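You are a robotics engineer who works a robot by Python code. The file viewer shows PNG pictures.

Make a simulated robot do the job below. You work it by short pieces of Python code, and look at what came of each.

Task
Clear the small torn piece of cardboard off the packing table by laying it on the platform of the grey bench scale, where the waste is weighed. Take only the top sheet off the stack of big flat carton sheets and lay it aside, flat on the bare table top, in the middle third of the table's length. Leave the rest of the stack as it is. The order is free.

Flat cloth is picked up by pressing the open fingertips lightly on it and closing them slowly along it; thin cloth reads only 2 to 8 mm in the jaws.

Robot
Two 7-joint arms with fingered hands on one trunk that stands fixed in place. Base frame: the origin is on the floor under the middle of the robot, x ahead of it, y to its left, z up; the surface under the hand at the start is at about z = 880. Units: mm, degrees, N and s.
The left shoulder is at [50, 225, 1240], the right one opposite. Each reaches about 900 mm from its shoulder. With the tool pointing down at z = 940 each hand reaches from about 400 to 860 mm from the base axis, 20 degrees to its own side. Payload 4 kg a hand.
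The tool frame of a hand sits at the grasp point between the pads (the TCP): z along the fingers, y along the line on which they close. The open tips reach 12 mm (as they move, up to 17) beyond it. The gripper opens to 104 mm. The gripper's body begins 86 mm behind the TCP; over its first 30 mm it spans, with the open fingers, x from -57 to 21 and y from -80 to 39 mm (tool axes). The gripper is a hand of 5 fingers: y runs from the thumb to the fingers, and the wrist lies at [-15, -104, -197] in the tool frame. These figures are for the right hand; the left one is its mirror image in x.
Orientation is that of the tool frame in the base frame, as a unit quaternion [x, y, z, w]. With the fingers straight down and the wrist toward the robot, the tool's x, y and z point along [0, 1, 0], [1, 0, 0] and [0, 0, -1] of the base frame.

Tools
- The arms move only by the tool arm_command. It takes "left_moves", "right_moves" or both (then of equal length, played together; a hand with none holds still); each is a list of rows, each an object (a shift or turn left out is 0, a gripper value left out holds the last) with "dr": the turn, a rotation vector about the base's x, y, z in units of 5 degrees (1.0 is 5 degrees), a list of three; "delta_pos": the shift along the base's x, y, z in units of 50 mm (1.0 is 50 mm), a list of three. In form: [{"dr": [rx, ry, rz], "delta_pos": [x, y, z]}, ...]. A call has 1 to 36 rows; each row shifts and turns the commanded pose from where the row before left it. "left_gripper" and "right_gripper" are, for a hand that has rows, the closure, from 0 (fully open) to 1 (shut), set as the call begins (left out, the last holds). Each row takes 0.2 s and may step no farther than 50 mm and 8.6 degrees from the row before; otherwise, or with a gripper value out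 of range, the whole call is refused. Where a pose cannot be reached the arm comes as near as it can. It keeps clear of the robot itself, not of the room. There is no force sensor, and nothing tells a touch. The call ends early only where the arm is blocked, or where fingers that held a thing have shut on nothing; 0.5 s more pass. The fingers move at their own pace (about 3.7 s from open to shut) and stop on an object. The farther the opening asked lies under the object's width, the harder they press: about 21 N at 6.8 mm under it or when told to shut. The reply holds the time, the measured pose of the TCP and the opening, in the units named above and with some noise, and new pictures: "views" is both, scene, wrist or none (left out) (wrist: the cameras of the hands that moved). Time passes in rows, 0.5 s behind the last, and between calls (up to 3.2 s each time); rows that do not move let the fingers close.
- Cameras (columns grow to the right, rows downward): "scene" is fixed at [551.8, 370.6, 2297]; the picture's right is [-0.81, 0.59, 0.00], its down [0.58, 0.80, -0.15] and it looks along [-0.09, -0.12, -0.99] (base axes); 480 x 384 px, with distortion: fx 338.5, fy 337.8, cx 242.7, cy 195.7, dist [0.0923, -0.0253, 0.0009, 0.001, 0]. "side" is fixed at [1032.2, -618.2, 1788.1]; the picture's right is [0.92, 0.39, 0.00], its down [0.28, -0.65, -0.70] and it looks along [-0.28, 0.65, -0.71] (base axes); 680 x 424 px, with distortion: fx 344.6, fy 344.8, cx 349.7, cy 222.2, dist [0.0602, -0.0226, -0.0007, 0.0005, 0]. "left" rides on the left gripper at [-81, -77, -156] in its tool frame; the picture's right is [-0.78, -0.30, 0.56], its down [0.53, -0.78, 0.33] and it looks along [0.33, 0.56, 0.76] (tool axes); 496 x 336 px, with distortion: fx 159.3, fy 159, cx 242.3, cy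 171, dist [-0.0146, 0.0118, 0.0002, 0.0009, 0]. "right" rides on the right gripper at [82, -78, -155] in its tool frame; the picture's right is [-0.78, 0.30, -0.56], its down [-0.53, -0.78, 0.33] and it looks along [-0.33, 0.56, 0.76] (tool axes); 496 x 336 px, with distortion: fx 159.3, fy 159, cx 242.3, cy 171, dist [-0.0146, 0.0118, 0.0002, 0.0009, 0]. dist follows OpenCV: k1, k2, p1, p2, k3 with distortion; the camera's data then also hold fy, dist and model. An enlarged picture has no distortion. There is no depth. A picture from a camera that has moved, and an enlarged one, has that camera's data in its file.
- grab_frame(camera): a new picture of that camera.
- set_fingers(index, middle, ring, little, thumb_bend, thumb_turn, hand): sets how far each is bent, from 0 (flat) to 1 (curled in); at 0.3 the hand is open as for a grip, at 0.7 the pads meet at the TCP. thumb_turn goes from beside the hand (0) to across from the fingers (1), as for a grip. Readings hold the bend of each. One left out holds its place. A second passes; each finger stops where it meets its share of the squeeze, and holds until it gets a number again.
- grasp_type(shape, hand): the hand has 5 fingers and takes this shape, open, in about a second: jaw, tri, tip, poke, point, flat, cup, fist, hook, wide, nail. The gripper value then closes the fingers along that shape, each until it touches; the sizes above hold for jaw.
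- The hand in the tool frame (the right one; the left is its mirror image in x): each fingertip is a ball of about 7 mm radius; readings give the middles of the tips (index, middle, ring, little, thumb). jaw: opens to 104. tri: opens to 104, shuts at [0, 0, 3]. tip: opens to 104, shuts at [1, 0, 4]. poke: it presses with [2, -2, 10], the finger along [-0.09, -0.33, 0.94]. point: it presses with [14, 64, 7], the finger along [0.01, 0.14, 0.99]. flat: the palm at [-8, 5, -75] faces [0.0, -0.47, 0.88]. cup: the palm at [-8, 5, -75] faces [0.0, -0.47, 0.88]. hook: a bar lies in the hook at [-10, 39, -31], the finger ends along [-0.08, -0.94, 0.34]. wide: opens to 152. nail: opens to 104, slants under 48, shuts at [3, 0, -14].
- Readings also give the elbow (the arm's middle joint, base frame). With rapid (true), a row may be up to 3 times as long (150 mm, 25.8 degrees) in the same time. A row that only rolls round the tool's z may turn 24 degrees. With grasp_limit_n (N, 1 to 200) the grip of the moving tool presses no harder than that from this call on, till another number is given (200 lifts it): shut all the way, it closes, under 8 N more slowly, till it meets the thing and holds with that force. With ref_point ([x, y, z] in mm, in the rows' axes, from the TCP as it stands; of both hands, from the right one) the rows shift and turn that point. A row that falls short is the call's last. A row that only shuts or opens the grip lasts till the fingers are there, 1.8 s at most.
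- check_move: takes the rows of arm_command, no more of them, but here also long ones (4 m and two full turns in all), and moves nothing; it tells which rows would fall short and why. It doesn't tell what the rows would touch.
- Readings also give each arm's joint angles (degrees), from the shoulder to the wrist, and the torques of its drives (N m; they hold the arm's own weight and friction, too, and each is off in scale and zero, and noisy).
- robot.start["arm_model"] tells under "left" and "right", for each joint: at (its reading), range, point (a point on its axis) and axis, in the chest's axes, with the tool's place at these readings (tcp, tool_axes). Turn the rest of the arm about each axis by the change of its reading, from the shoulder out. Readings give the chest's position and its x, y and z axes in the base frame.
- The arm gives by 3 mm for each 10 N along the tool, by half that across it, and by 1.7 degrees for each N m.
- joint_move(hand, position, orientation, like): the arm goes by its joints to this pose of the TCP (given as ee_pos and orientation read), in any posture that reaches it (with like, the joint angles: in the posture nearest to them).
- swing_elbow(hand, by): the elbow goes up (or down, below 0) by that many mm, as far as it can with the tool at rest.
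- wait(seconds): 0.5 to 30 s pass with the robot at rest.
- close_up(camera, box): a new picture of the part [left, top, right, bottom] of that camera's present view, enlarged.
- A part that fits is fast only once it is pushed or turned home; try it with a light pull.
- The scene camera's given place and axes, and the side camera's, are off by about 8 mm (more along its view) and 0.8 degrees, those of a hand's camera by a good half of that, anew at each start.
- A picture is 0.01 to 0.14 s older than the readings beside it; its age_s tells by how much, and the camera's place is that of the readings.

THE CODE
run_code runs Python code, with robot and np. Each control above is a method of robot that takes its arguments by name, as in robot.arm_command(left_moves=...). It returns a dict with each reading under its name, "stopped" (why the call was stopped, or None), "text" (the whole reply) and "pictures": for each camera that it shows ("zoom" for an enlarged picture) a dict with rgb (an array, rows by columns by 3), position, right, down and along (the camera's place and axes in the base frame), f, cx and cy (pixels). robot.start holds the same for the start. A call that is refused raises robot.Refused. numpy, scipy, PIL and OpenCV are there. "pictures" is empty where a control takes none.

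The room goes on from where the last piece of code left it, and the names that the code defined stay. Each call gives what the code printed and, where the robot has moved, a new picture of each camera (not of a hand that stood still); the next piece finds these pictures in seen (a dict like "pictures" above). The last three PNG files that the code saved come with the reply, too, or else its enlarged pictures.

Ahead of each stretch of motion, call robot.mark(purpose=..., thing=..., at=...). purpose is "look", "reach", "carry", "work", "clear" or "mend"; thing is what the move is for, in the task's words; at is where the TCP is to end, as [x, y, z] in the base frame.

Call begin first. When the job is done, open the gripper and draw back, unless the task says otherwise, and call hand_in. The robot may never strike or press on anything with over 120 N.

Request:
begin()

```text
The code runs in /workdir/runs/start0.
clock: 0.0
left_ee_pos: [361.2, 444.4, 1133.6]
left_orientation: [0.527, 0.85, 0.0, 0.0]
left_opening: 103.5
left_shape: jaw
left_bend: [0.3, 0.3, 0.3, 0.3, 0.3, 0.97]
left_fingertips: [[-5.9, 58.4, 3.0], [10.8, 58.7, 4.6], [28.1, 59.9, 0.3], [42.8, 57.5, -18.7], [0.2, -58.6, 2.0]]
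left_joint angles: [46.3, 115.9, -37.4, 135.4, 78.5, -65.3, 61.9]
left_joint torques: [1.24, 6.95, 9.55, -1.91, -0.64, 0.54, 0.0]
left_elbow: [-44.2, 543.8, 1349.9]
right_ee_pos: [589.0, 0.2, 1164.8]
right_orientation: [0.526, 0.85, 0.0, 0.0]
right_opening: 103.7
right_shape: jaw
right_bend: [0.3, 0.3, 0.3, 0.3, 0.3, 0.97]
right_fingertips: [[6.0, 58.4, 3.0], [-11.0, 59.1, 3.7], [-28.0, 59.5, 0.1], [-42.8, 57.5, -18.7], [-0.3, -59.6, 2.0]]
right_joint angles: [81.5, 19.1, -57.9, 93.1, 58.1, -90.6, 36.7]
right_joint torques: [19.18, 0.03, 6.69, 0.83, -0.6, 0.72, -0.04]
right_elbow: [382.1, -321.6, 1201.1]
chest position: [-0.3, -0.3, 1240.5]
chest axes: [[1.0, 0.0, 0.0], [0.0, 1.0, 0.0], [0.0, 0.0, 1.0]]
at 0 s; pictures: scene, right, left, side
```

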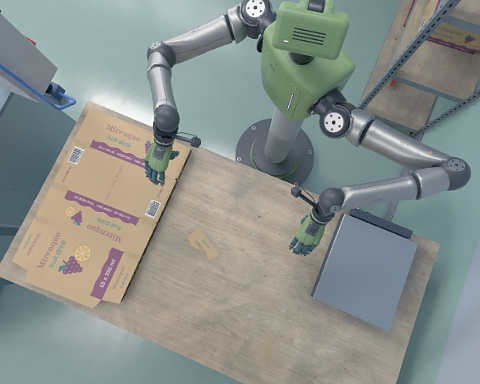

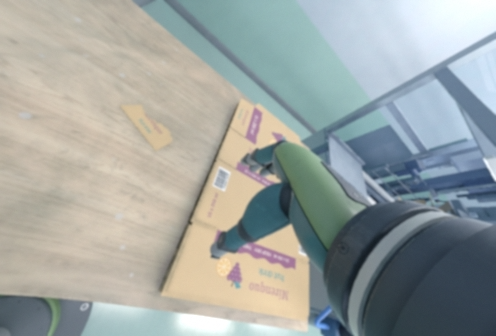

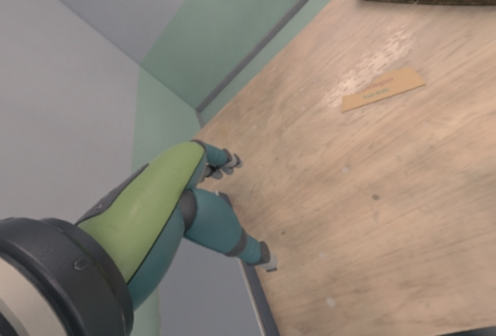

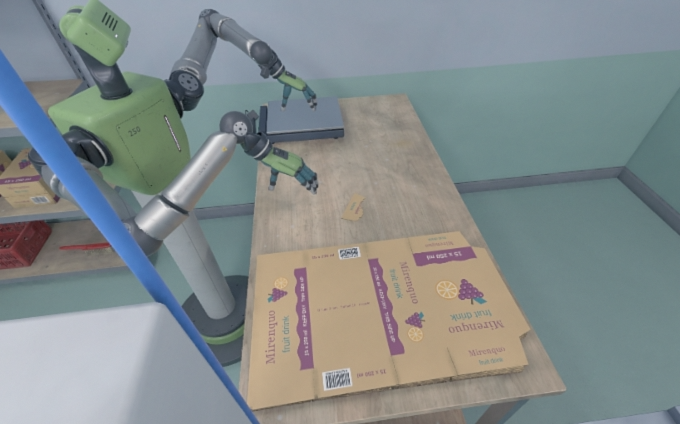

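```python
import numpy as np, cv2
from PIL import Image
S=robot.start
print(S.keys())
for k,v in S['pictures'].items():
    print(k,{a:(b if a!='rgb' else b.shape) for a,b in v.items()})
print(S['arm_model'])
def save(p,name,scale=1):
    im=Image.fromarray(p['rgb'] if isinstance(p,dict) else p)
    if scale!=1: im=im.resize((int(im.width*scale),int(im.height*scale)),Image.LANCZOS)
    im.save(name)
save(S['pictures']['scene'],'a.png',3)
save(S['pictures']['side'],'b.png',2)
```

```text
dict_keys(['stopped', 'text', 'clock', 'left_ee_pos', 'left_orientation', 'left_opening', 'left_shape', 'left_bend', 'left_fingertips', 'left_joint angles', 'left_joint torques', 'left_elbow', 'right_ee_pos', 'right_orientation', 'right_opening', 'right_shape', 'right_bend', 'right_fingertips', 'right_joint angles', 'right_joint torques', 'right_elbow', 'chest position', 'chest axes', 'pictures', 'arm_model'])
scene {'position': array([ 551.8,  370.6, 2297. ]), 'right': array([-0.8076,  0.5897,  0.    ]), 'down': array([ 0.5827,  0.7981, -0.1532]), 'along': array([-0.0903, -0.1237, -0.9882]), 'f': 338.5, 'cx': 242.7, 'cy': 195.7, 'fy': 337.8, 'dist': array([ 0.0923, -0.0253,  0.0009,  0.001 ,  0.    ]), 'model': 'radial', 'age_s': 0.115, 'rgb': (384, 480, 3)}
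right {'position': array([ 484.3,   38.6, 1318.8]), 'right': array([ 0.6097, -0.5641,  0.5568]), 'down': array([-0.4584, -0.8241, -0.3329]), 'along': array([ 0.6467, -0.0522, -0.761 ]), 'f': 159.3, 'cx': 242.3, 'cy': 171.0, 'fy': 159.0, 'dist': array([-0.0146,  0.0118,  0.0002,  0.0009,  0.    ]), 'model': 'radial', 'age_s': 0.033, 'rgb': (336, 496, 3)}
left {'position': array([ 327.1,  336.9, 1290.9]), 'right': array([ 0.0799, -0.8267, -0.5568]), 'down': array([-0.9331,  0.1345, -0.3335]), 'along': array([ 0.3507,  0.5463, -0.7607]), 'f': 159.3, 'cx': 242.3, 'cy': 171.0, 'fy': 159.0, 'dist': array([-0.0146,  0.0118,  0.0002,  0.0009,  0.    ]), 'model': 'radial', 'age_s': 0.023, 'rgb': (336, 496, 3)}
side {'position': array([1032.2, -618.2, 1788.1]), 'right': array([0.92  , 0.3919, 0.    ]), 'down': array([ 0.2788, -0.6545, -0.7028]), 'along': array([-0.2754,  0.6466, -0.7114]), 'f': 344.6, 'cx': 349.7, 'cy': 222.2, 'fy': 344.8, 'dist': array([ 0.0602, -0.0226, -0.0007,  0.0005,  0.    ]), 'model': 'radial', 'age_s': 0.078, 'rgb': (424, 680, 3)}
{'left': {'at': [46.34, 115.87, -37.45, 135.35, 78.5, -65.28, 61.86], 'range': [[-66.0, 170.0], [-23.0, 147.0], [-147.0, 147.0], [2.0, 144.0], [-164.0, 164.0], [-115.0, 115.0], [-172.0, 172.0]], 'point': [[50.0, 155.0, 0.0], [50.0, 225.0, 0.0], [16.9, 319.5, 31.6], [-41.6, 545.2, 109.4], [61.2, 513.7, 108.4], [260.4, 411.9, 91.3], [290.0, 426.6, 47.4]], 'axis': [[0.0, -1.0, 0.0], [0.6903, 0.0, 0.7235], [0.3157, -0.8998, -0.3012], [0.0971, 0.3464, -0.933], [-0.8879, 0.4537, 0.0761], [-0.4213, -0.7356, -0.5305], [-0.5391, -0.2673, 0.7987]], 'slides': [False, False, False, False, False, False, False], 'tcp': [360.6, 444.9, -106.0], 'tool_axes': [[-0.4444, 0.8958, -0.0001], [0.8958, 0.4444, -0.0001], [0.0, -0.0002, -1.0]]}, 'right':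 {'at': [81.46, 19.14, -57.85, 93.05, 58.13, -90.64, 36.65], 'range': [[-66.0, 170.0], [-23.0, 147.0], [-147.0, 147.0], [2.0, 144.0], [-164.0, 164.0], [-115.0, 115.0], [-172.0, 172.0]], 'point': [[50.0, -155.0, 0.0], [50.0, -225.0, 0.0], [148.1, -259.4, -14.7], [384.1, -323.7, -39.4], [435.1, -243.2, 10.2], [503.2, -60.1, 120.6], [532.8, -45.4, 76.6]], 'axis': [[0.0, -1.0, 0.0], [-0.1485, 0.0, -0.9889], [0.9343, -0.3278, -0.1403], [-0.0467, -0.5027, 0.8632], [0.3033, 0.8162, 0.4917], [0.7836, -0.5072, 0.3587], [0.5388, 0.2675, -0.7988]], 'slides': [False, False, False, False, False, False, False], 'tcp': [590.0, -0.2, -76.7], 'tool_axes': [[-0.4441, 0.896, 0.0005], [0.896, 0.4441, -0.0003], [-0.0005, 0.0003, -1.0]]}}
at 0 s; pictures: a.png, b.png
```

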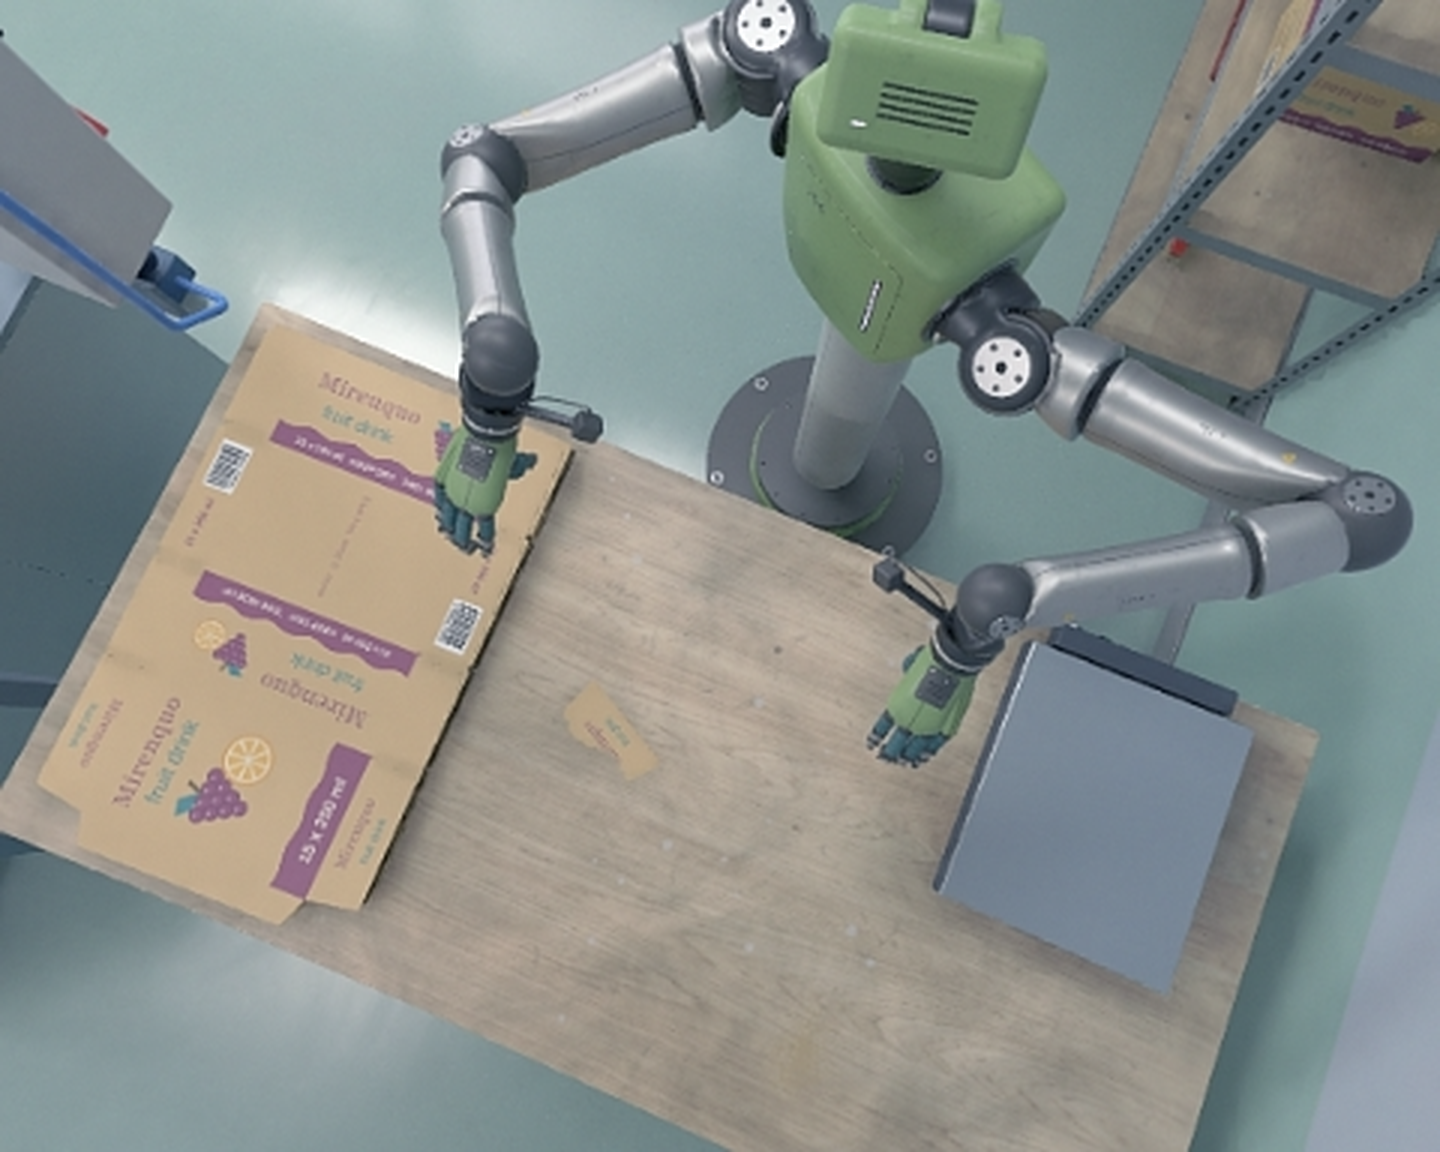

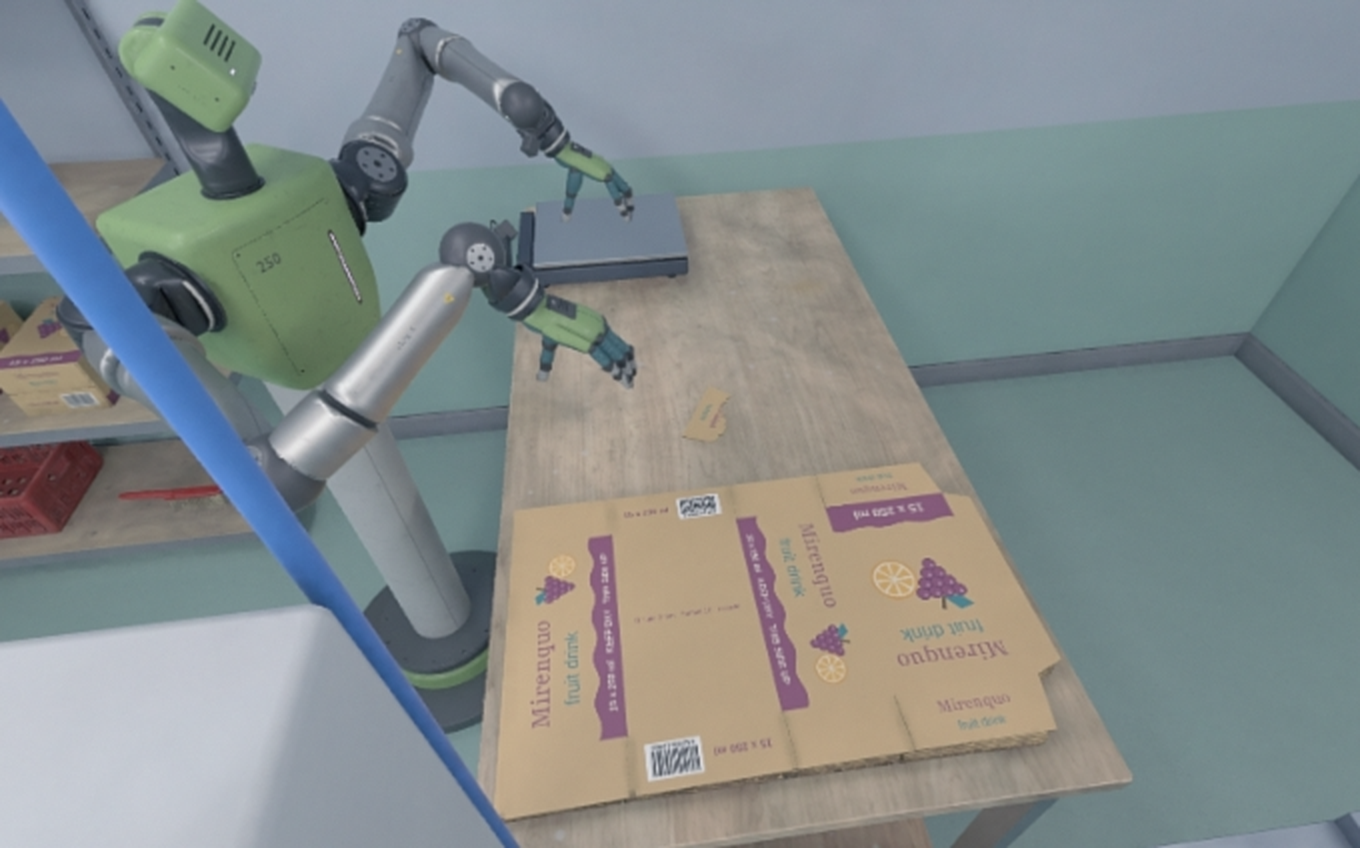

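```python
def ray(p,u,v):
    f=p['f']; fy=p.get('fy',f)
    d=p.get('dist',None)
    K=np.array([[f,0,p['cx']],[0,fy,p['cy']],[0,0,1.]])
    if d is not None and np.any(np.array(d)!=0):
        xy=cv2.undistortPoints(np.array([[[u,v]]],float),K,np.array(d,float))[0,0]
    else: xy=np.array([(u-p['cx'])/f,(v-p['cy'])/fy])
    r=np.array(p['right'])*xy[0]+np.array(p['down'])*xy[1]+np.array(p['along'])
    return np.array(p['position'],float), r/np.linalg.norm(r)
def onz(p,u,v,z):
    o,r=ray(p,u,v); return o+r*(z-o[2])/r[2]
def tri(*obs):
    A=np.zeros((3,3));b=np.zeros(3);R=[]
    for p,u,v in obs:
        o,r=ray(p,u,v);M=np.eye(3)-np.outer(r,r);A+=M;b+=M@o;R.append((o,M))
    x=np.linalg.solve(A,b)
    return x,[round(float(np.linalg.norm(M@(x-o))),1) for o,M in R]
def proj(p,X):
    X=np.atleast_2d(np.array(X,float))-np.array(p['position'])
    c=np.stack([X@p['right'],X@p['down'],X@p['along']],1)
    f=p['f']; fy=p.get('fy',f)
    K=np.array([[f,0,p['cx']],[0,fy,p['cy']],[0,0,1.]])
    d=np.array(p.get('dist',np.zeros(5)) if p.get('dist',None) is not None else np.zeros(5),float)
    return cv2.projectPoints(c,np.zeros(3),np.zeros(3),K,d)[0][:,0]
np.set_printoptions(precision=2,suppress=True)
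Z={}
def zoom(name,cam,box):
    r=robot.close_up(camera=cam,box=box); p=r['pictures']['zoom']; Z[name]=p
    save(p,name+'.png'); print(name,p['rgb'].shape,{a:b for a,b in p.items() if a!='rgb'}); return p
zoom('z1','side',[420,300,570,410])
zoom('z2','side',[230,330,380,424])
zoom('z3','side',[320,180,390,235])
```

```text
z1 (423, 680, 3) {'position': array([1032.2, -618.2, 1788.1]), 'right': array([0.92, 0.39, 0.  ]), 'down': array([ 0.28, -0.65, -0.7 ]), 'along': array([-0.28,  0.65, -0.71]), 'f': 1343.8, 'cx': -214.8, 'cy': -297.0, 'age_s': 0.078}
z2 (423, 680, 3) {'position': array([1032.2, -618.2, 1788.1]), 'right': array([0.92, 0.39, 0.  ]), 'down': array([ 0.28, -0.65, -0.7 ]), 'along': array([-0.28,  0.65, -0.71]), 'f': 1577.5, 'cx': 542.0, 'cy': -486.4, 'age_s': 0.078}
z3 (423, 680, 3) {'position': array([1032.2, -618.2, 1788.1]), 'right': array([0.92, 0.39, 0.  ]), 'down': array([ 0.28, -0.65, -0.7 ]), 'along': array([-0.28,  0.65, -0.71]), 'f': 2655.2, 'cx': 299.4, 'cy': 324.4, 'age_s': 0.078}
at 0 s; pictures: z1.png, z2.png, z3.png
```

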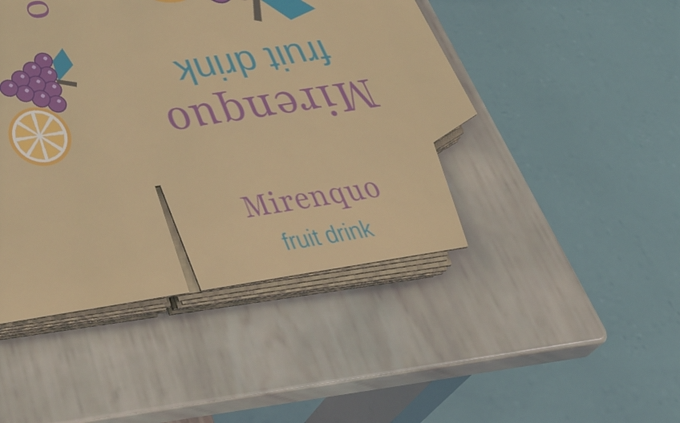

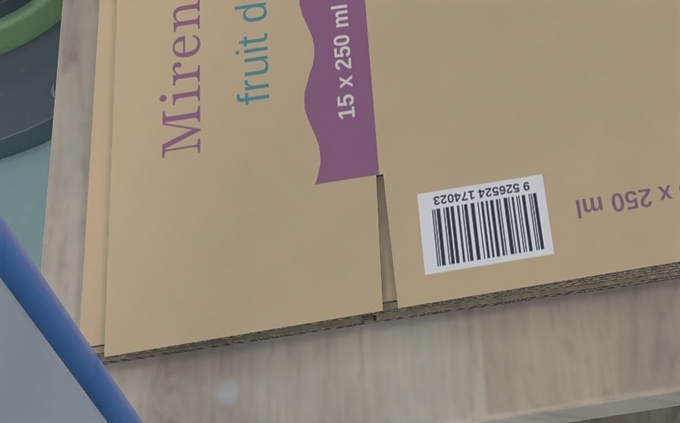

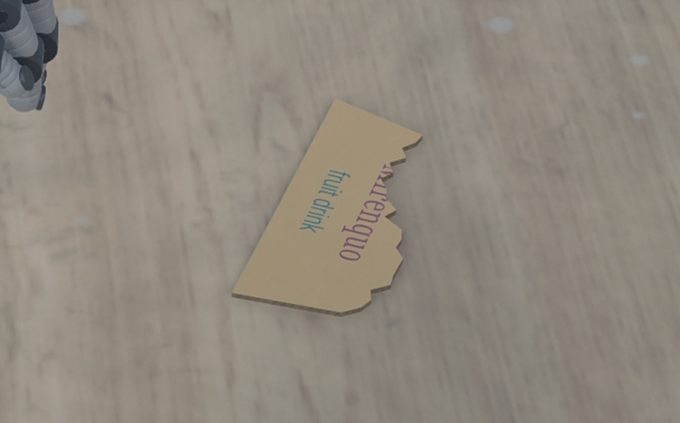

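```python
zoom('z4','scene',[175,218,231,263])
zoom('z5','scene',[70,245,160,317])
zoom('z6','scene',[140,130,220,194])
```

```text
z4 (384, 480, 3) {'position': array([ 551.8,  370.6, 2297. ]), 'right': array([-0.81,  0.59,  0.  ]), 'down': array([ 0.58,  0.8 , -0.15]), 'along': array([-0.09, -0.12, -0.99]), 'f': 2897.4, 'cx': 578.6, 'cy': -190.7, 'age_s': 0.115}
z5 (384, 480, 3) {'position': array([ 551.8,  370.6, 2297. ]), 'right': array([-0.81,  0.59,  0.  ]), 'down': array([ 0.58,  0.8 , -0.15]), 'along': array([-0.09, -0.12, -0.99]), 'f': 1823.0, 'cx': 914.5, 'cy': -259.9, 'age_s': 0.115}
z6 (384, 480, 3) {'position': array([ 551.8,  370.6, 2297. ]), 'right': array([-0.81,  0.59,  0.  ]), 'down': array([ 0.58,  0.8 , -0.15]), 'along': array([-0.09, -0.12, -0.99]), 'f': 2033.2, 'cx': 614.3, 'cy': 394.0, 'age_s': 0.115}
at 0 s; pictures: z4.png, z5.png, z6.png
```

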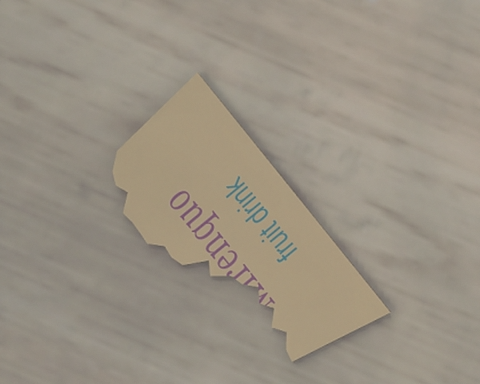

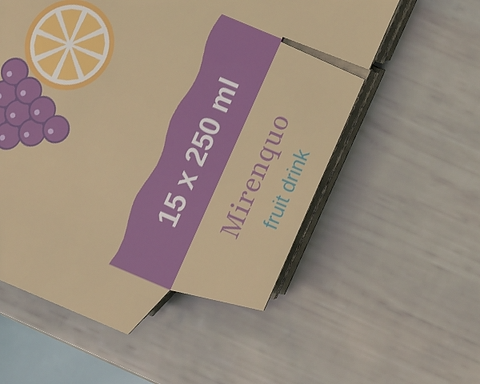

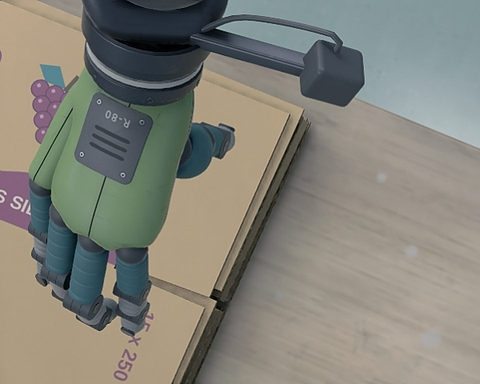

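```python
zoom('z7','right',[140,200,260,310])
zoom('z8','right',[180,85,300,200])
zoom('z9','left',[330,0,496,120])
```

```text
z7 (331, 496, 3) {'position': array([ 484.3,   38.6, 1318.8]), 'right': array([ 0.61, -0.56,  0.56]), 'down': array([-0.46, -0.82, -0.33]), 'along': array([ 0.65, -0.05, -0.76]), 'f': 475.5, 'cx': 375.2, 'cy': -86.9, 'age_s': 0.033}
z8 (331, 496, 3) {'position': array([ 484.3,   38.6, 1318.8]), 'right': array([ 0.61, -0.56,  0.56]), 'down': array([-0.46, -0.82, -0.33]), 'along': array([ 0.65, -0.05, -0.76]), 'f': 454.7, 'cx': 254.9, 'cy': 247.3, 'age_s': 0.033}
z9 (331, 496, 3) {'position': array([ 327.1,  336.9, 1290.9]), 'right': array([ 0.08, -0.83, -0.56]), 'down': array([-0.93,  0.13, -0.33]), 'along': array([ 0.35,  0.55, -0.76]), 'f': 434.0, 'cx': -203.5, 'cy': 464.9, 'age_s': 0.023}
at 0 s; pictures: z7.png, z8.png, z9.png
```

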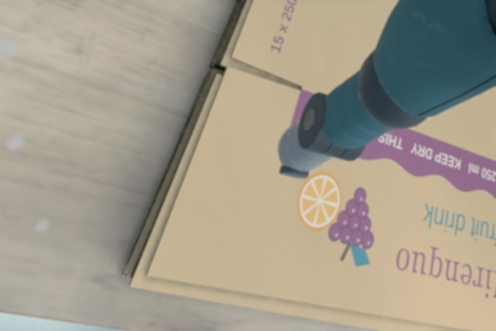

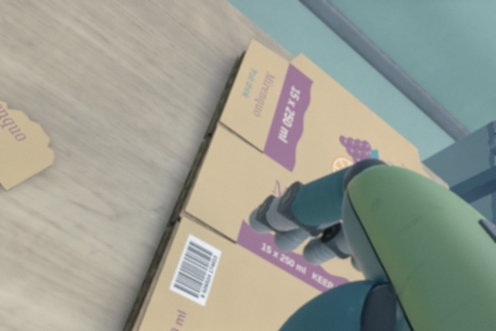

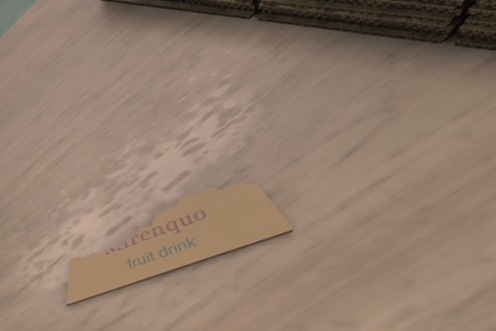

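```python
P=S['pictures']
for n,o in dict(A=[('z4',198,72),('z3',232,294),('z9',293,231)],B=[('z4',391,313),('z3',335,99),('z9',66,303)],C=[('z4',293,361),('z3',423,135),('z9',70,259)]).items():
    print(n,tri(*[(Z[a],u,v) for a,u,v in o]),[onz(Z[a],u,v,883) for a,u,v in o])
sc=P['scene'];sd=P['side']
print('table scene')
for u,v in [(268,303),(1317,735),(0,815),(735,1150),(1190,1150)]: print(onz(sc,u/3-.33,v/3-.33,880))
print('table side')
for u,v in [(1131,780),(812,189),(500,500),(480,770),(650,845)]: print(onz(sd,u/2-.25,v/2-.25,880))
zoom('z10','right',[105,85,195,160])
zoom('z11','side',[395,215,505,275])
zoom('z12','side',[240,80,360,150])
```

```text
A (array([644.99, 189.6 , 895.49]), [2.9, 9.2, 11.6]) [array([648.62, 188.86, 883.  ]), array([643.65, 210.71, 883.  ]), array([643.58, 178.84, 883.  ])]
B (array([637.43, 337.47, 897.05]), [2.1, 9.3, 11.1]) [array([639.98, 338.36, 883.  ]), array([634.  , 364.22, 883.  ]), array([637.95, 329.74, 883.  ])]
C (array([688.4 , 328.64, 896.01]), [1.7, 10.5, 11.9]) [array([691.15, 329.1 , 883.  ]), array([686.65, 355.69, 883.  ]), array([688.09, 320.43, 883.  ])]
table scene
[ 713.85 -536.74  880.  ]
[-96.98 819.49 880.  ]
[1374.14 -128.35  880.  ]
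[843.11 781.67 880.  ]
[ 377.02 1110.53  880.  ]
table side
[1394.24 -117.8   880.  ]
[ 571.93 1285.63  880.  ]
[418.2  -48.52 880.  ]
[ 651.48 -426.11  880.  ]
[ 883.75 -418.3   880.  ]
z10 (331, 496, 3) {'position': array([ 484.3,   38.6, 1318.8]), 'right': array([ 0.61, -0.56,  0.56]), 'down': array([-0.46, -0.82, -0.33]), 'along': array([ 0.65, -0.05, -0.76]), 'f': 696.4, 'cx': 653.7, 'cy': 378.7, 'age_s': 0.033}
z11 (423, 680, 3) {'position': array([1032.2, -618.2, 1788.1]), 'right': array([0.92, 0.39, 0.  ]), 'down': array([ 0.28, -0.65, -0.7 ]), 'along': array([-0.28,  0.65, -0.71]), 'f': 2163.2, 'cx': -283.7, 'cy': 69.0, 'age_s': 0.078}
z12 (423, 680, 3) {'position': array([1032.2, -618.2, 1788.1]), 'right': array([0.92, 0.39, 0.  ]), 'down': array([ 0.28, -0.65, -0.7 ]), 'along': array([-0.28,  0.65, -0.71]), 'f': 1967.8, 'cx': 621.3, 'cy': 817.4, 'age_s': 0.078}
at 0 s; pictures: z10.png, z11.png, z12.png
```

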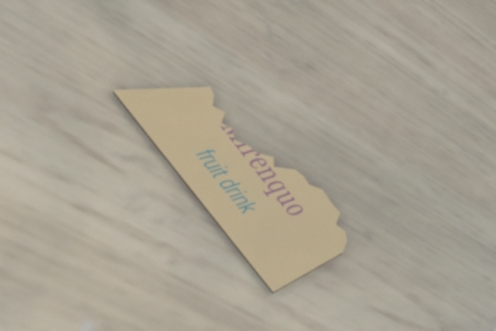

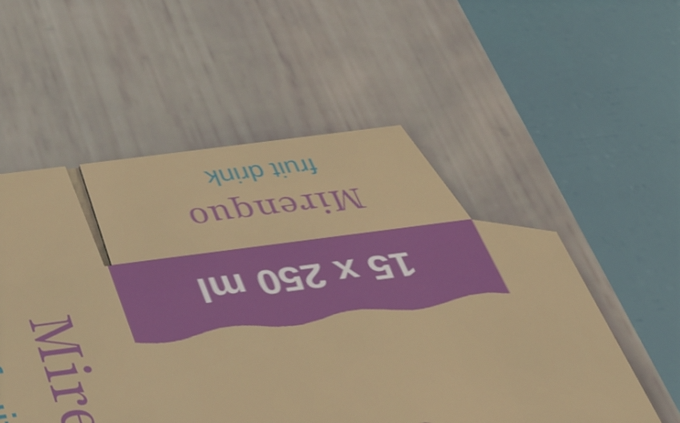

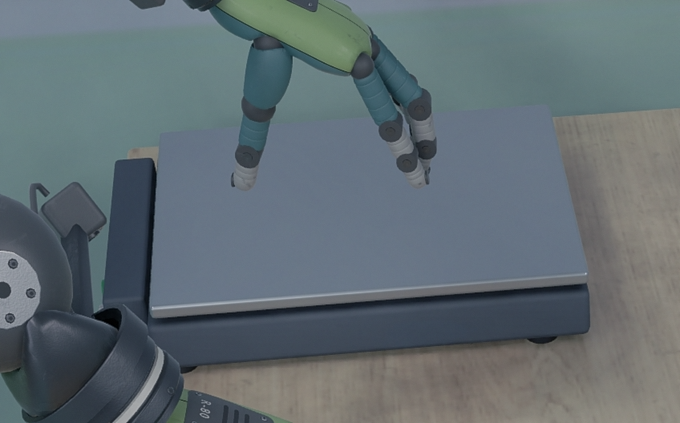

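```python
zoom('z13','scene',[45,90,135,162])
zoom('z14','scene',[0,205,100,295])
zoom('z15','side',[240,230,380,290])
```

```text
z13 (384, 480, 3) {'position': array([ 551.8,  370.6, 2297. ]), 'right': array([-0.81,  0.59,  0.  ]), 'down': array([ 0.58,  0.8 , -0.15]), 'along': array([-0.09, -0.12, -0.99]), 'f': 1823.0, 'cx': 1044.4, 'cy': 561.7, 'age_s': 0.115}
z14 (384, 480, 3) {'position': array([ 551.8,  370.6, 2297. ]), 'right': array([-0.81,  0.59,  0.  ]), 'down': array([ 0.58,  0.8 , -0.15]), 'along': array([-0.09, -0.12, -0.99]), 'f': 1468.3, 'cx': 1042.5, 'cy': -38.3, 'age_s': 0.115}
z15 (423, 680, 3) {'position': array([1032.2, -618.2, 1788.1]), 'right': array([0.92, 0.39, 0.  ]), 'down': array([ 0.28, -0.65, -0.7 ]), 'along': array([-0.28,  0.65, -0.71]), 'f': 1680.4, 'cx': 532.2, 'cy': 27.8, 'age_s': 0.078}
at 0 s; pictures: z13.png, z14.png, z15.png
```

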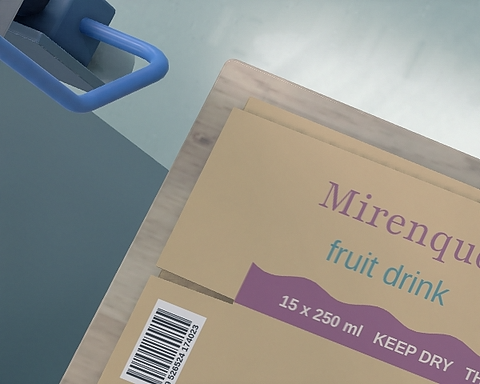

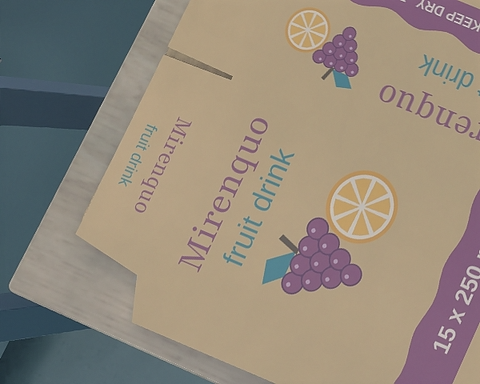

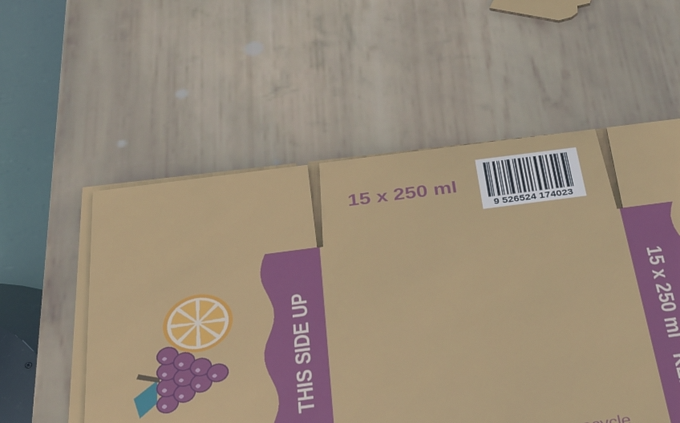

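```python
zoom('z16','scene',[280,195,450,335])
zoom('z17','side',[290,80,450,200])
zoom('z18','left',[350,0,496,40])
```

```text
z16 (384, 480, 3) {'position': array([ 551.8,  370.6, 2297. ]), 'right': array([-0.81,  0.59,  0.  ]), 'down': array([ 0.58,  0.8 , -0.15]), 'along': array([-0.09, -0.12, -0.99]), 'f': 941.7, 'cx': -90.6, 'cy': 2.1, 'age_s': 0.115}
z17 (423, 680, 3) {'position': array([1032.2, -618.2, 1788.1]), 'right': array([0.92, 0.39, 0.  ]), 'down': array([ 0.28, -0.65, -0.7 ]), 'along': array([-0.28,  0.65, -0.71]), 'f': 1230.3, 'cx': 268.2, 'cy': 501.9, 'age_s': 0.078}
z18 (331, 496, 3) {'position': array([ 327.1,  336.9, 1290.9]), 'right': array([ 0.08, -0.83, -0.56]), 'down': array([-0.93,  0.13, -0.33]), 'along': array([ 0.35,  0.55, -0.76]), 'f': 595.0, 'cx': -398.7, 'cy': 643.5, 'age_s': 0.023}
at 0 s; pictures: z16.png, z17.png, z18.png
```

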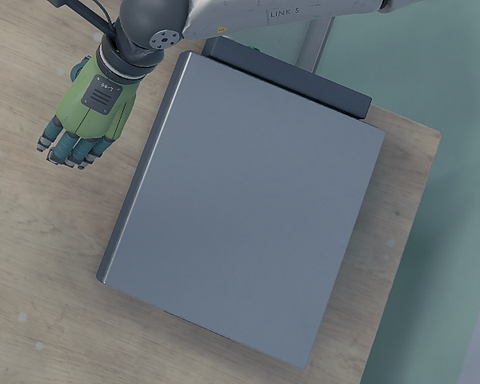

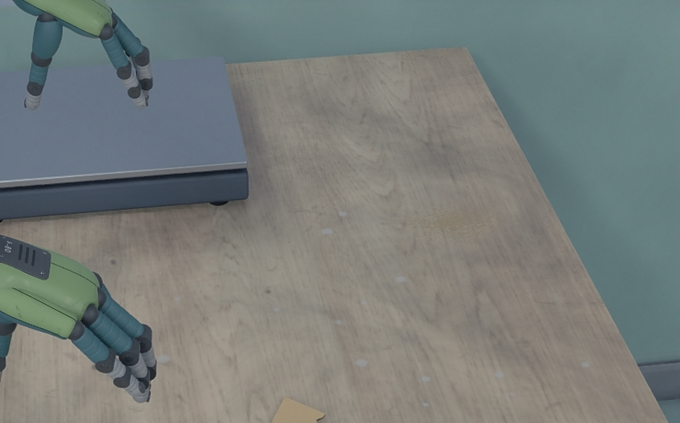

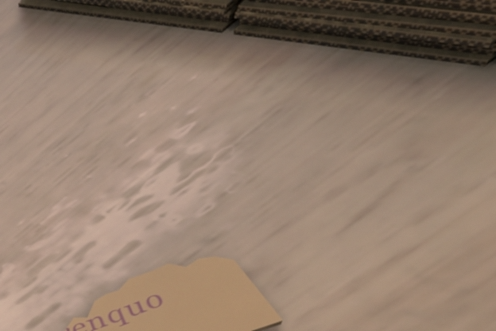

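```python
from scipy.optimize import least_squares
from scipy.spatial.transform import Rotation as Rot
camof={}
for k in ['z4','z5','z6','z13','z14','z16']: camof[k]='scene'
for k in ['z1','z2','z3','z11','z12','z15','z17']: camof[k]='side'
for k in ['z7','z8','z10']: camof[k]='right'
for k in ['z9','z18']: camof[k]='left'
OBS={
'A':('p',[('z4',198,72),('z3',232,294),('z9',293,231),('z10',273,291)]),
'B':('p',[('z4',391,313),('z3',335,99),('z9',66,303),('z10',113,90)]),
'C':('p',[('z4',293,361),('z3',423,135),('z9',70,259),('z10',210,86)]),
'nr':('s',[('z13',232,108),('z2',105,357)]),
'nl':('s',[('z6',289,112),('z15',92,192),('z7',146,276)]),
'fl':('s',[('z5',264,310),('z11',401,125),('z8',252,39)]),
'fln':('s',[('z5',171,290),('z11',472,219),('z8',290,63)]),
'flt':('s',[('z5',128,334),('z11',556,232),('z8',303,53)]),
'fr':('s',[('z14',76,234),('z1',468,246)]),
'frn':('s',[('z14',137,274),('z1',434,143)]),
'frt':('s',[('z14',133,322),('z1',477,114)]),
'sl3':('s',[('z5',282,38),('z11',107,265),('z8',263,153)]),
'sr3':('s',[('z14',232,77),('z1',158,186)]),
'sr1':('s',[('z13',233,302),('z2',380,175)]),
'o1':('s',[('z15',197,322),('z7',319,201)]),
'o2':('s',[('z14',307,30),('z1',41,137)]),
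'tfr':('t',[('z14',8,290),('z1',607,337)]),
'sp1':('t',[('z6',381,178),('z15',122,144),('z7',42,226)]),
'sp2':('t',[('z6',411,252),('z15',182,94),('z7',16,143)]),
'sp3':('t',[('z6',432,339),('z15',254,49),('z7',5,47)]),
'sp4':('t',[('z16',22,317),('z17',326,231)]),
'sp5':('t',[('z16',39,346),('z17',343,213)]),
'k1':('k',[('z16',104,282),('z12',587,274)]),
'k2':('k',[('z16',306,367),('z12',548,104)]),
'k3':('k',[('z16',385,131),('z12',160,133)]),
'k4':('k',[('z16',190,52),('z12',151,306)]),
}
cams=['scene','side','right','left']
def corr(p,c):
    # c: 6 vector in camera axes (mm, deg)
    R=np.stack([p['right'],p['down'],p['along']],1).astype(float)
    U,_,Vt=np.linalg.svd(R);R=U@Vt
    q=dict(p); q['position']=np.array(p['position'])+R@c[:3]
    R2=R@Rot.from_rotvec(np.radians(c[3:])).as_matrix()
    q['right'],q['down'],q['along']=R2.T
    return q
def tips(r,h):
    return np.array(r[h+'_ee_pos'])+Rot.from_quat(r[h+'_orientation']).apply(r[h+'_fingertips'])
KN=[(tips(S,'left')[4],'z12',245,180),(tips(S,'left')[0],'z12',417,178)]
def fit(OBS,KN):
    names=list(OBS)
    x0=np.r_[np.zeros(24),880,910,960,np.concatenate([onz(Z[OBS[n][1][0][0]],*OBS[n][1][0][1:],890)[:2] for n in names])]
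    def res(x):
        C={c:x[6*i:6*i+6] for i,c in enumerate(cams)}
        zz=dict(t=x[24],p=x[24]+3.5,s=x[25],k=x[26])
        Q={k:corr(Z[k],C[camof[k]]) for k in camof}
        r=[]
        for i,n in enumerate(names):
            X=np.r_[x[27+2*i:29+2*i],zz[OBS[n][0]]]
            for k,u,v in OBS[n][1]: r+=list((proj(Q[k],X)[0]-[u,v])/(1.2 if OBS[n][0] in 'ps' else 2))
        for X,k,u,v in KN: r+=list((proj(Q[k],X)[0]-[u,v])/4)
        for c in cams:
            s=np.array([5,5,9,.5,.5,.5])*(1 if c in('scene','side') else .55)
            r+=list(C[c]/s)
        r.append((x[24]-880)/6)
        return np.array(r)
    o=least_squares(res,x0,loss='soft_l1')
    x=o.x
    C={c:x[6*i:6*i+6] for i,c in enumerate(cams)}
    zz=dict(t=x[24],p=x[24]+3.5,s=x[25],k=x[26])
    PT={n:np.r_[x[27+2*i:29+2*i],zz[OBS[n][0]]] for i,n in enumerate(names)}
    cov=np.linalg.inv(o.jac.T@o.jac)
    print('rms',np.sqrt(np.mean(o.fun**2)),np.abs(o.fun).max(),'sd',np.sqrt(np.diag(cov))[24:31])
    return C,zz,PT
C,zz,PT=fit(OBS,KN)
print(C,zz)
for n in PT: print(n,PT[n])
```

```text
rms 0.4106277416594844 1.8129977764742549 sd [3.08 3.05 3.73 2.19 2.72 2.17 2.91]
{'scene': array([ 0.2 , -2.23,  1.46, -0.11,  0.24,  0.43]), 'side': array([-2.08,  1.73,  7.15, -0.53, -0.28,  0.47]), 'right': array([ 3.36,  0.34, -4.03,  0.03,  0.08, -0.1 ]), 'left': array([-3.18,  0.17,  8.97, -0.09, -0.25, -0.15])} {'t': np.float64(879.422725842963), 'p': np.float64(882.922725842963), 's': np.float64(916.5041347538114), 'k': np.float64(946.9329640239641)}
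A [643.68 191.01 882.92]
B [635.87 340.09 882.92]
C [687.28 331.03 882.92]
nr [ 721.75 -475.58  916.5 ]
nl [485.27 -94.26 916.5 ]
fl [1053.46  256.7   916.5 ]
fln [1100.   204.2  916.5]
flt [1141.67  211.79  916.5 ]
fr [1288.49 -125.46  916.5 ]
frn [1262.59  -60.7   916.5 ]
frt [1288.13  -26.69  916.5 ]
sl3 [933.68 101.58 916.5 ]
sr3 [1096.87 -162.72  916.5 ]
sr1 [ 808.13 -340.73  916.5 ]
o1 [ 602.16 -156.07  916.5 ]
o2 [1016.38 -158.82  916.5 ]
tfr [1385.29 -131.74  879.42]
sp1 [457.94 -28.09 879.42]
sp2 [472.61  28.6  879.42]
sp3 [498.35  88.91 879.42]
sp4 [560.26 665.29 879.42]
sp5 [565.71 712.07 879.42]
k1 [441.9  680.79 946.93]
k2 [290.65 936.02 946.93]
k3 [ -8.79 756.75 946.93]
k4 [141.79 504.76 946.93]
at 0 s; pictures: none, as the robot has not moved
```

```python
def Q(k): return corr(Z[k],C[camof[k]])
zt=880.
T_nr=onz(Q('z13'),228,57,zt); T_fr=PT['tfr']; T_nl=onz(Q('z16'),442,133,zt); T_fl=onz(Q('z17'),468,46,zt)
print(T_nr,T_fr,T_nl,T_fl)
for a,b in [(T_nr,T_nl),(T_fr,T_fl),(T_nr,T_fr),(T_nl,T_fl)]:
    d=b-a; print(np.linalg.norm(d),np.degrees(np.arctan2(d[1],d[0])))
ang=np.radians(30.7)
d=T_nl-T_nr; ang=np.arctan2(d[1],d[0])-np.pi/2
eu=np.array([np.cos(ang),np.sin(ang),0]);ev=np.array([-np.sin(ang),np.cos(ang),0]);ez=np.array([0,0,1.])
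RT=np.stack([eu,ev,ez],1)
def toT(X): return np.array(X)@RT
def frT(X): return np.array(X,float)@RT.T
for n,X in dict(T_nr=T_nr,T_fr=T_fr,T_nl=T_nl,T_fl=T_fl,**PT).items(): print(n,toT(X))
print('shoulders',toT([50,225,1240]),toT([50,-225,1240]))
print('hands',toT(S['left_ee_pos']),toT(S['right_ee_pos']))
def ortho(p,z,ur=(200,1250),vr=(-900,850),s=0.7):
    # picture: right = -v , up = +u
    W=int((vr[1]-vr[0])*s);H=int((ur[1]-ur[0])*s)
    cc,rr=np.meshgrid(np.arange(W),np.arange(H))
    X=frT(np.stack([ur[1]-rr/s,vr[1]-cc/s,np.full(cc.shape,z)],-1).reshape(-1,3))
    uv=proj(p,X).reshape(H,W,2).astype(np.float32)
    return cv2.remap(np.ascontiguousarray(p['rgb']),uv[...,0],uv[...,1],cv2.INTER_CUBIC)
save(ortho(corr(sc,C['scene']),880),'a.png')
```

```text
[ 705.49 -537.06  880.  ] [1385.29 -131.74  879.42] [-102.81  829.3   880.  ] [ 580.73 1237.32  880.  ]
1587.544757074563 120.6074743116017
1587.9619820092585 120.44144895560699
791.4576835131603 30.805297291752137
796.0603738851792 30.83369568711757
T_nr [ 333.75 -821.44  880.  ]
T_fr [1125.21 -818.71  879.42]
T_nl [333.75 766.1  880.  ]
T_fl [1129.81  769.24  880.  ]
A [ 651.26 -163.33  882.92]
B [720.44 -31.05 882.92]
C [760.07 -65.02 882.92]
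nr [ 379.05 -776.81  916.5 ]
nl [ 369.67 -328.2   916.5 ]
fl [1037.38 -315.44  916.5 ]
fln [1050.71 -384.31  916.5 ]
flt [1090.44 -399.    916.5 ]
fr [1045.09 -764.02  916.5 ]
frn [1055.78 -695.1   916.5 ]
frt [1095.07 -678.83  916.5 ]
sl3 [ 855.32 -387.96  916.5 ]
sr3 [ 861.2  -698.52  916.5 ]
sr1 [ 522.05 -704.72  916.5 ]
o1 [ 438.8  -440.92  916.5 ]
o2 [ 793.9  -654.19  916.5 ]
tfr [1125.21 -818.71  879.42]
sp1 [ 379.84 -257.34  879.42]
sp2 [ 421.33 -216.02  879.42]
sp3 [ 474.19 -177.21  879.42]
sp4 [820.94 287.34 879.42]
sp5 [849.45 324.83 879.42]
k1 [726.96 360.95 946.93]
k2 [726.74 657.62 946.93]
k3 [377.73 655.79 946.93]
k4 [379.03 362.24 946.93]
shoulders [ 157.59  168.19 1240.  ] [ -71.53 -219.11 1240.  ]
hands [ 537.14  198.58 1133.6 ] [ 507.04 -299.72 1164.8 ]
at 0 s; pictures: a.png
```

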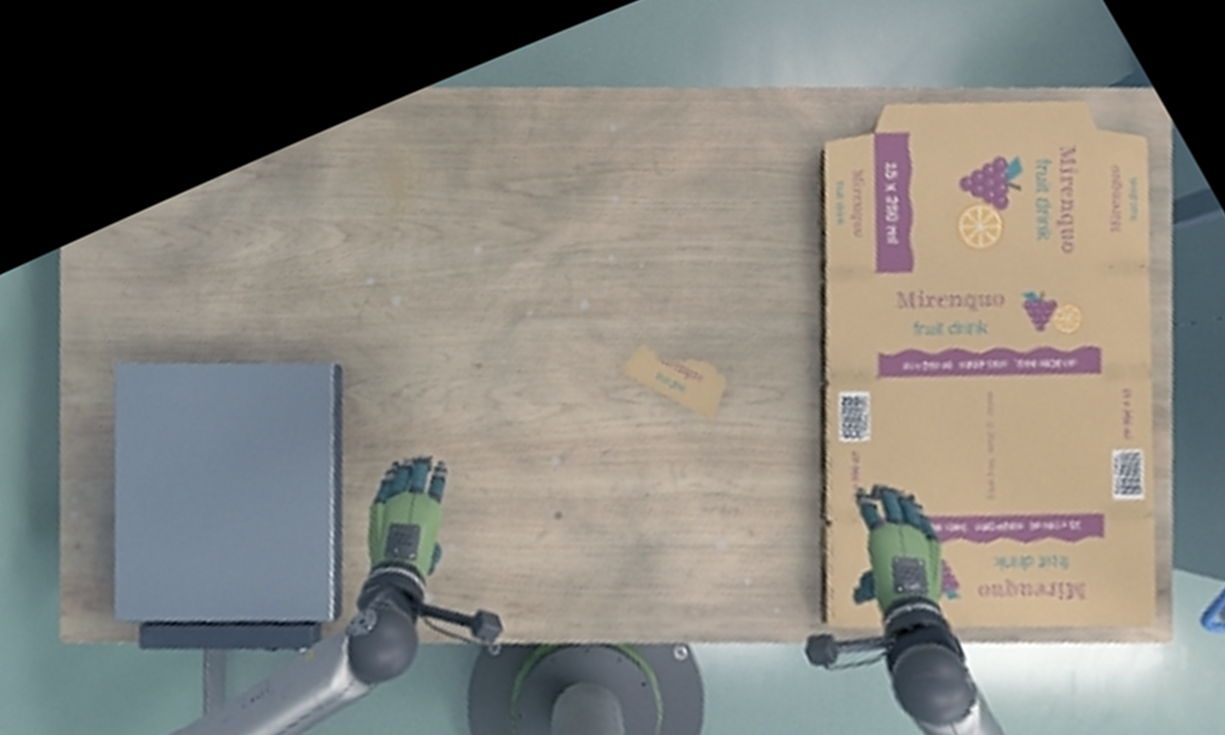

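```python
out=[(198,72),(391,313),(293,361),(286,347),(286,331),(272,328),(274,309),(258,301),(246,284),(231,277),(210,276),(208,261),(182,264),(164,246),(147,243),(123,212),(127,193),(113,182),(113,165),(117,150)]
W=np.array([onz(Q('z4'),u,v,883) for u,v in out])
el=(W[1]-W[0]);el/=np.linalg.norm(el); ew=np.array([el[1],-el[0],0])
L=np.stack([(W-W[0])@el,(W-W[0])@ew],1); print(L, el, ew)
m=cv2.moments(L.astype(np.float32)); print('com',m['m10']/m['m00'],m['m01']/m['m00'],m['m00'])
p=zoom('z19','side',[490,350,545,385]); save(p,'z19.png',2)
p=zoom('z20','right',[150,255,200,305]); save(p,'z20.png',2)
p=zoom('z21','scene',[135,205,175,265]); save(p,'z21.png',2)
```

```text
[[  0.     0.  ]
 [149.55  -0.  ]
 [137.38  50.49]
 [130.09  48.97]
 [124.18  44.26]
 [118.8   48.56]
 [112.38  42.22]
 [104.53  45.8 ]
 [ 94.55  45.24]
 [ 87.36  48.75]
 [ 80.57  56.26]
 [ 74.36  52.58]
 [ 67.53  63.13]
 [ 55.29  64.52]
 [ 48.96  69.96]
 [ 29.96  69.77]
 [ 24.03  62.66]
 [ 15.58  64.64]
 [  9.14  59.6 ]
 [  4.69  53.66]] [-0.05  1.    0.  ] [1.   0.05 0.  ]
com 67.79221129643558 28.472332109070706 7956.234693932445
z19 (423, 680, 3) {'position': array([1032.2, -618.2, 1788.1]), 'right': array([0.92, 0.39, 0.  ]), 'down': array([ 0.28, -0.65, -0.7 ]), 'along': array([-0.28,  0.65, -0.71]), 'f': 4207.7, 'cx': -1666.4, 'cy': -1527.0, 'age_s': 0.078}
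z20 (331, 496, 3) {'position': array([ 484.3,   38.6, 1318.8]), 'right': array([ 0.61, -0.56,  0.56]), 'down': array([-0.46, -0.82, -0.33]), 'along': array([ 0.65, -0.05, -0.76]), 'f': 1047.4, 'cx': 692.9, 'cy': -555.7, 'age_s': 0.033}
z21 (384, 480, 3) {'position': array([ 551.8,  370.6, 2297. ]), 'right': array([-0.81,  0.59,  0.  ]), 'down': array([ 0.58,  0.8 , -0.15]), 'along': array([-0.09, -0.12, -0.99]), 'f': 2177.8, 'cx': 799.7, 'cy': -59.4, 'age_s': 0.115}
at 0 s; pictures: z19.png, z20.png, z21.png
```

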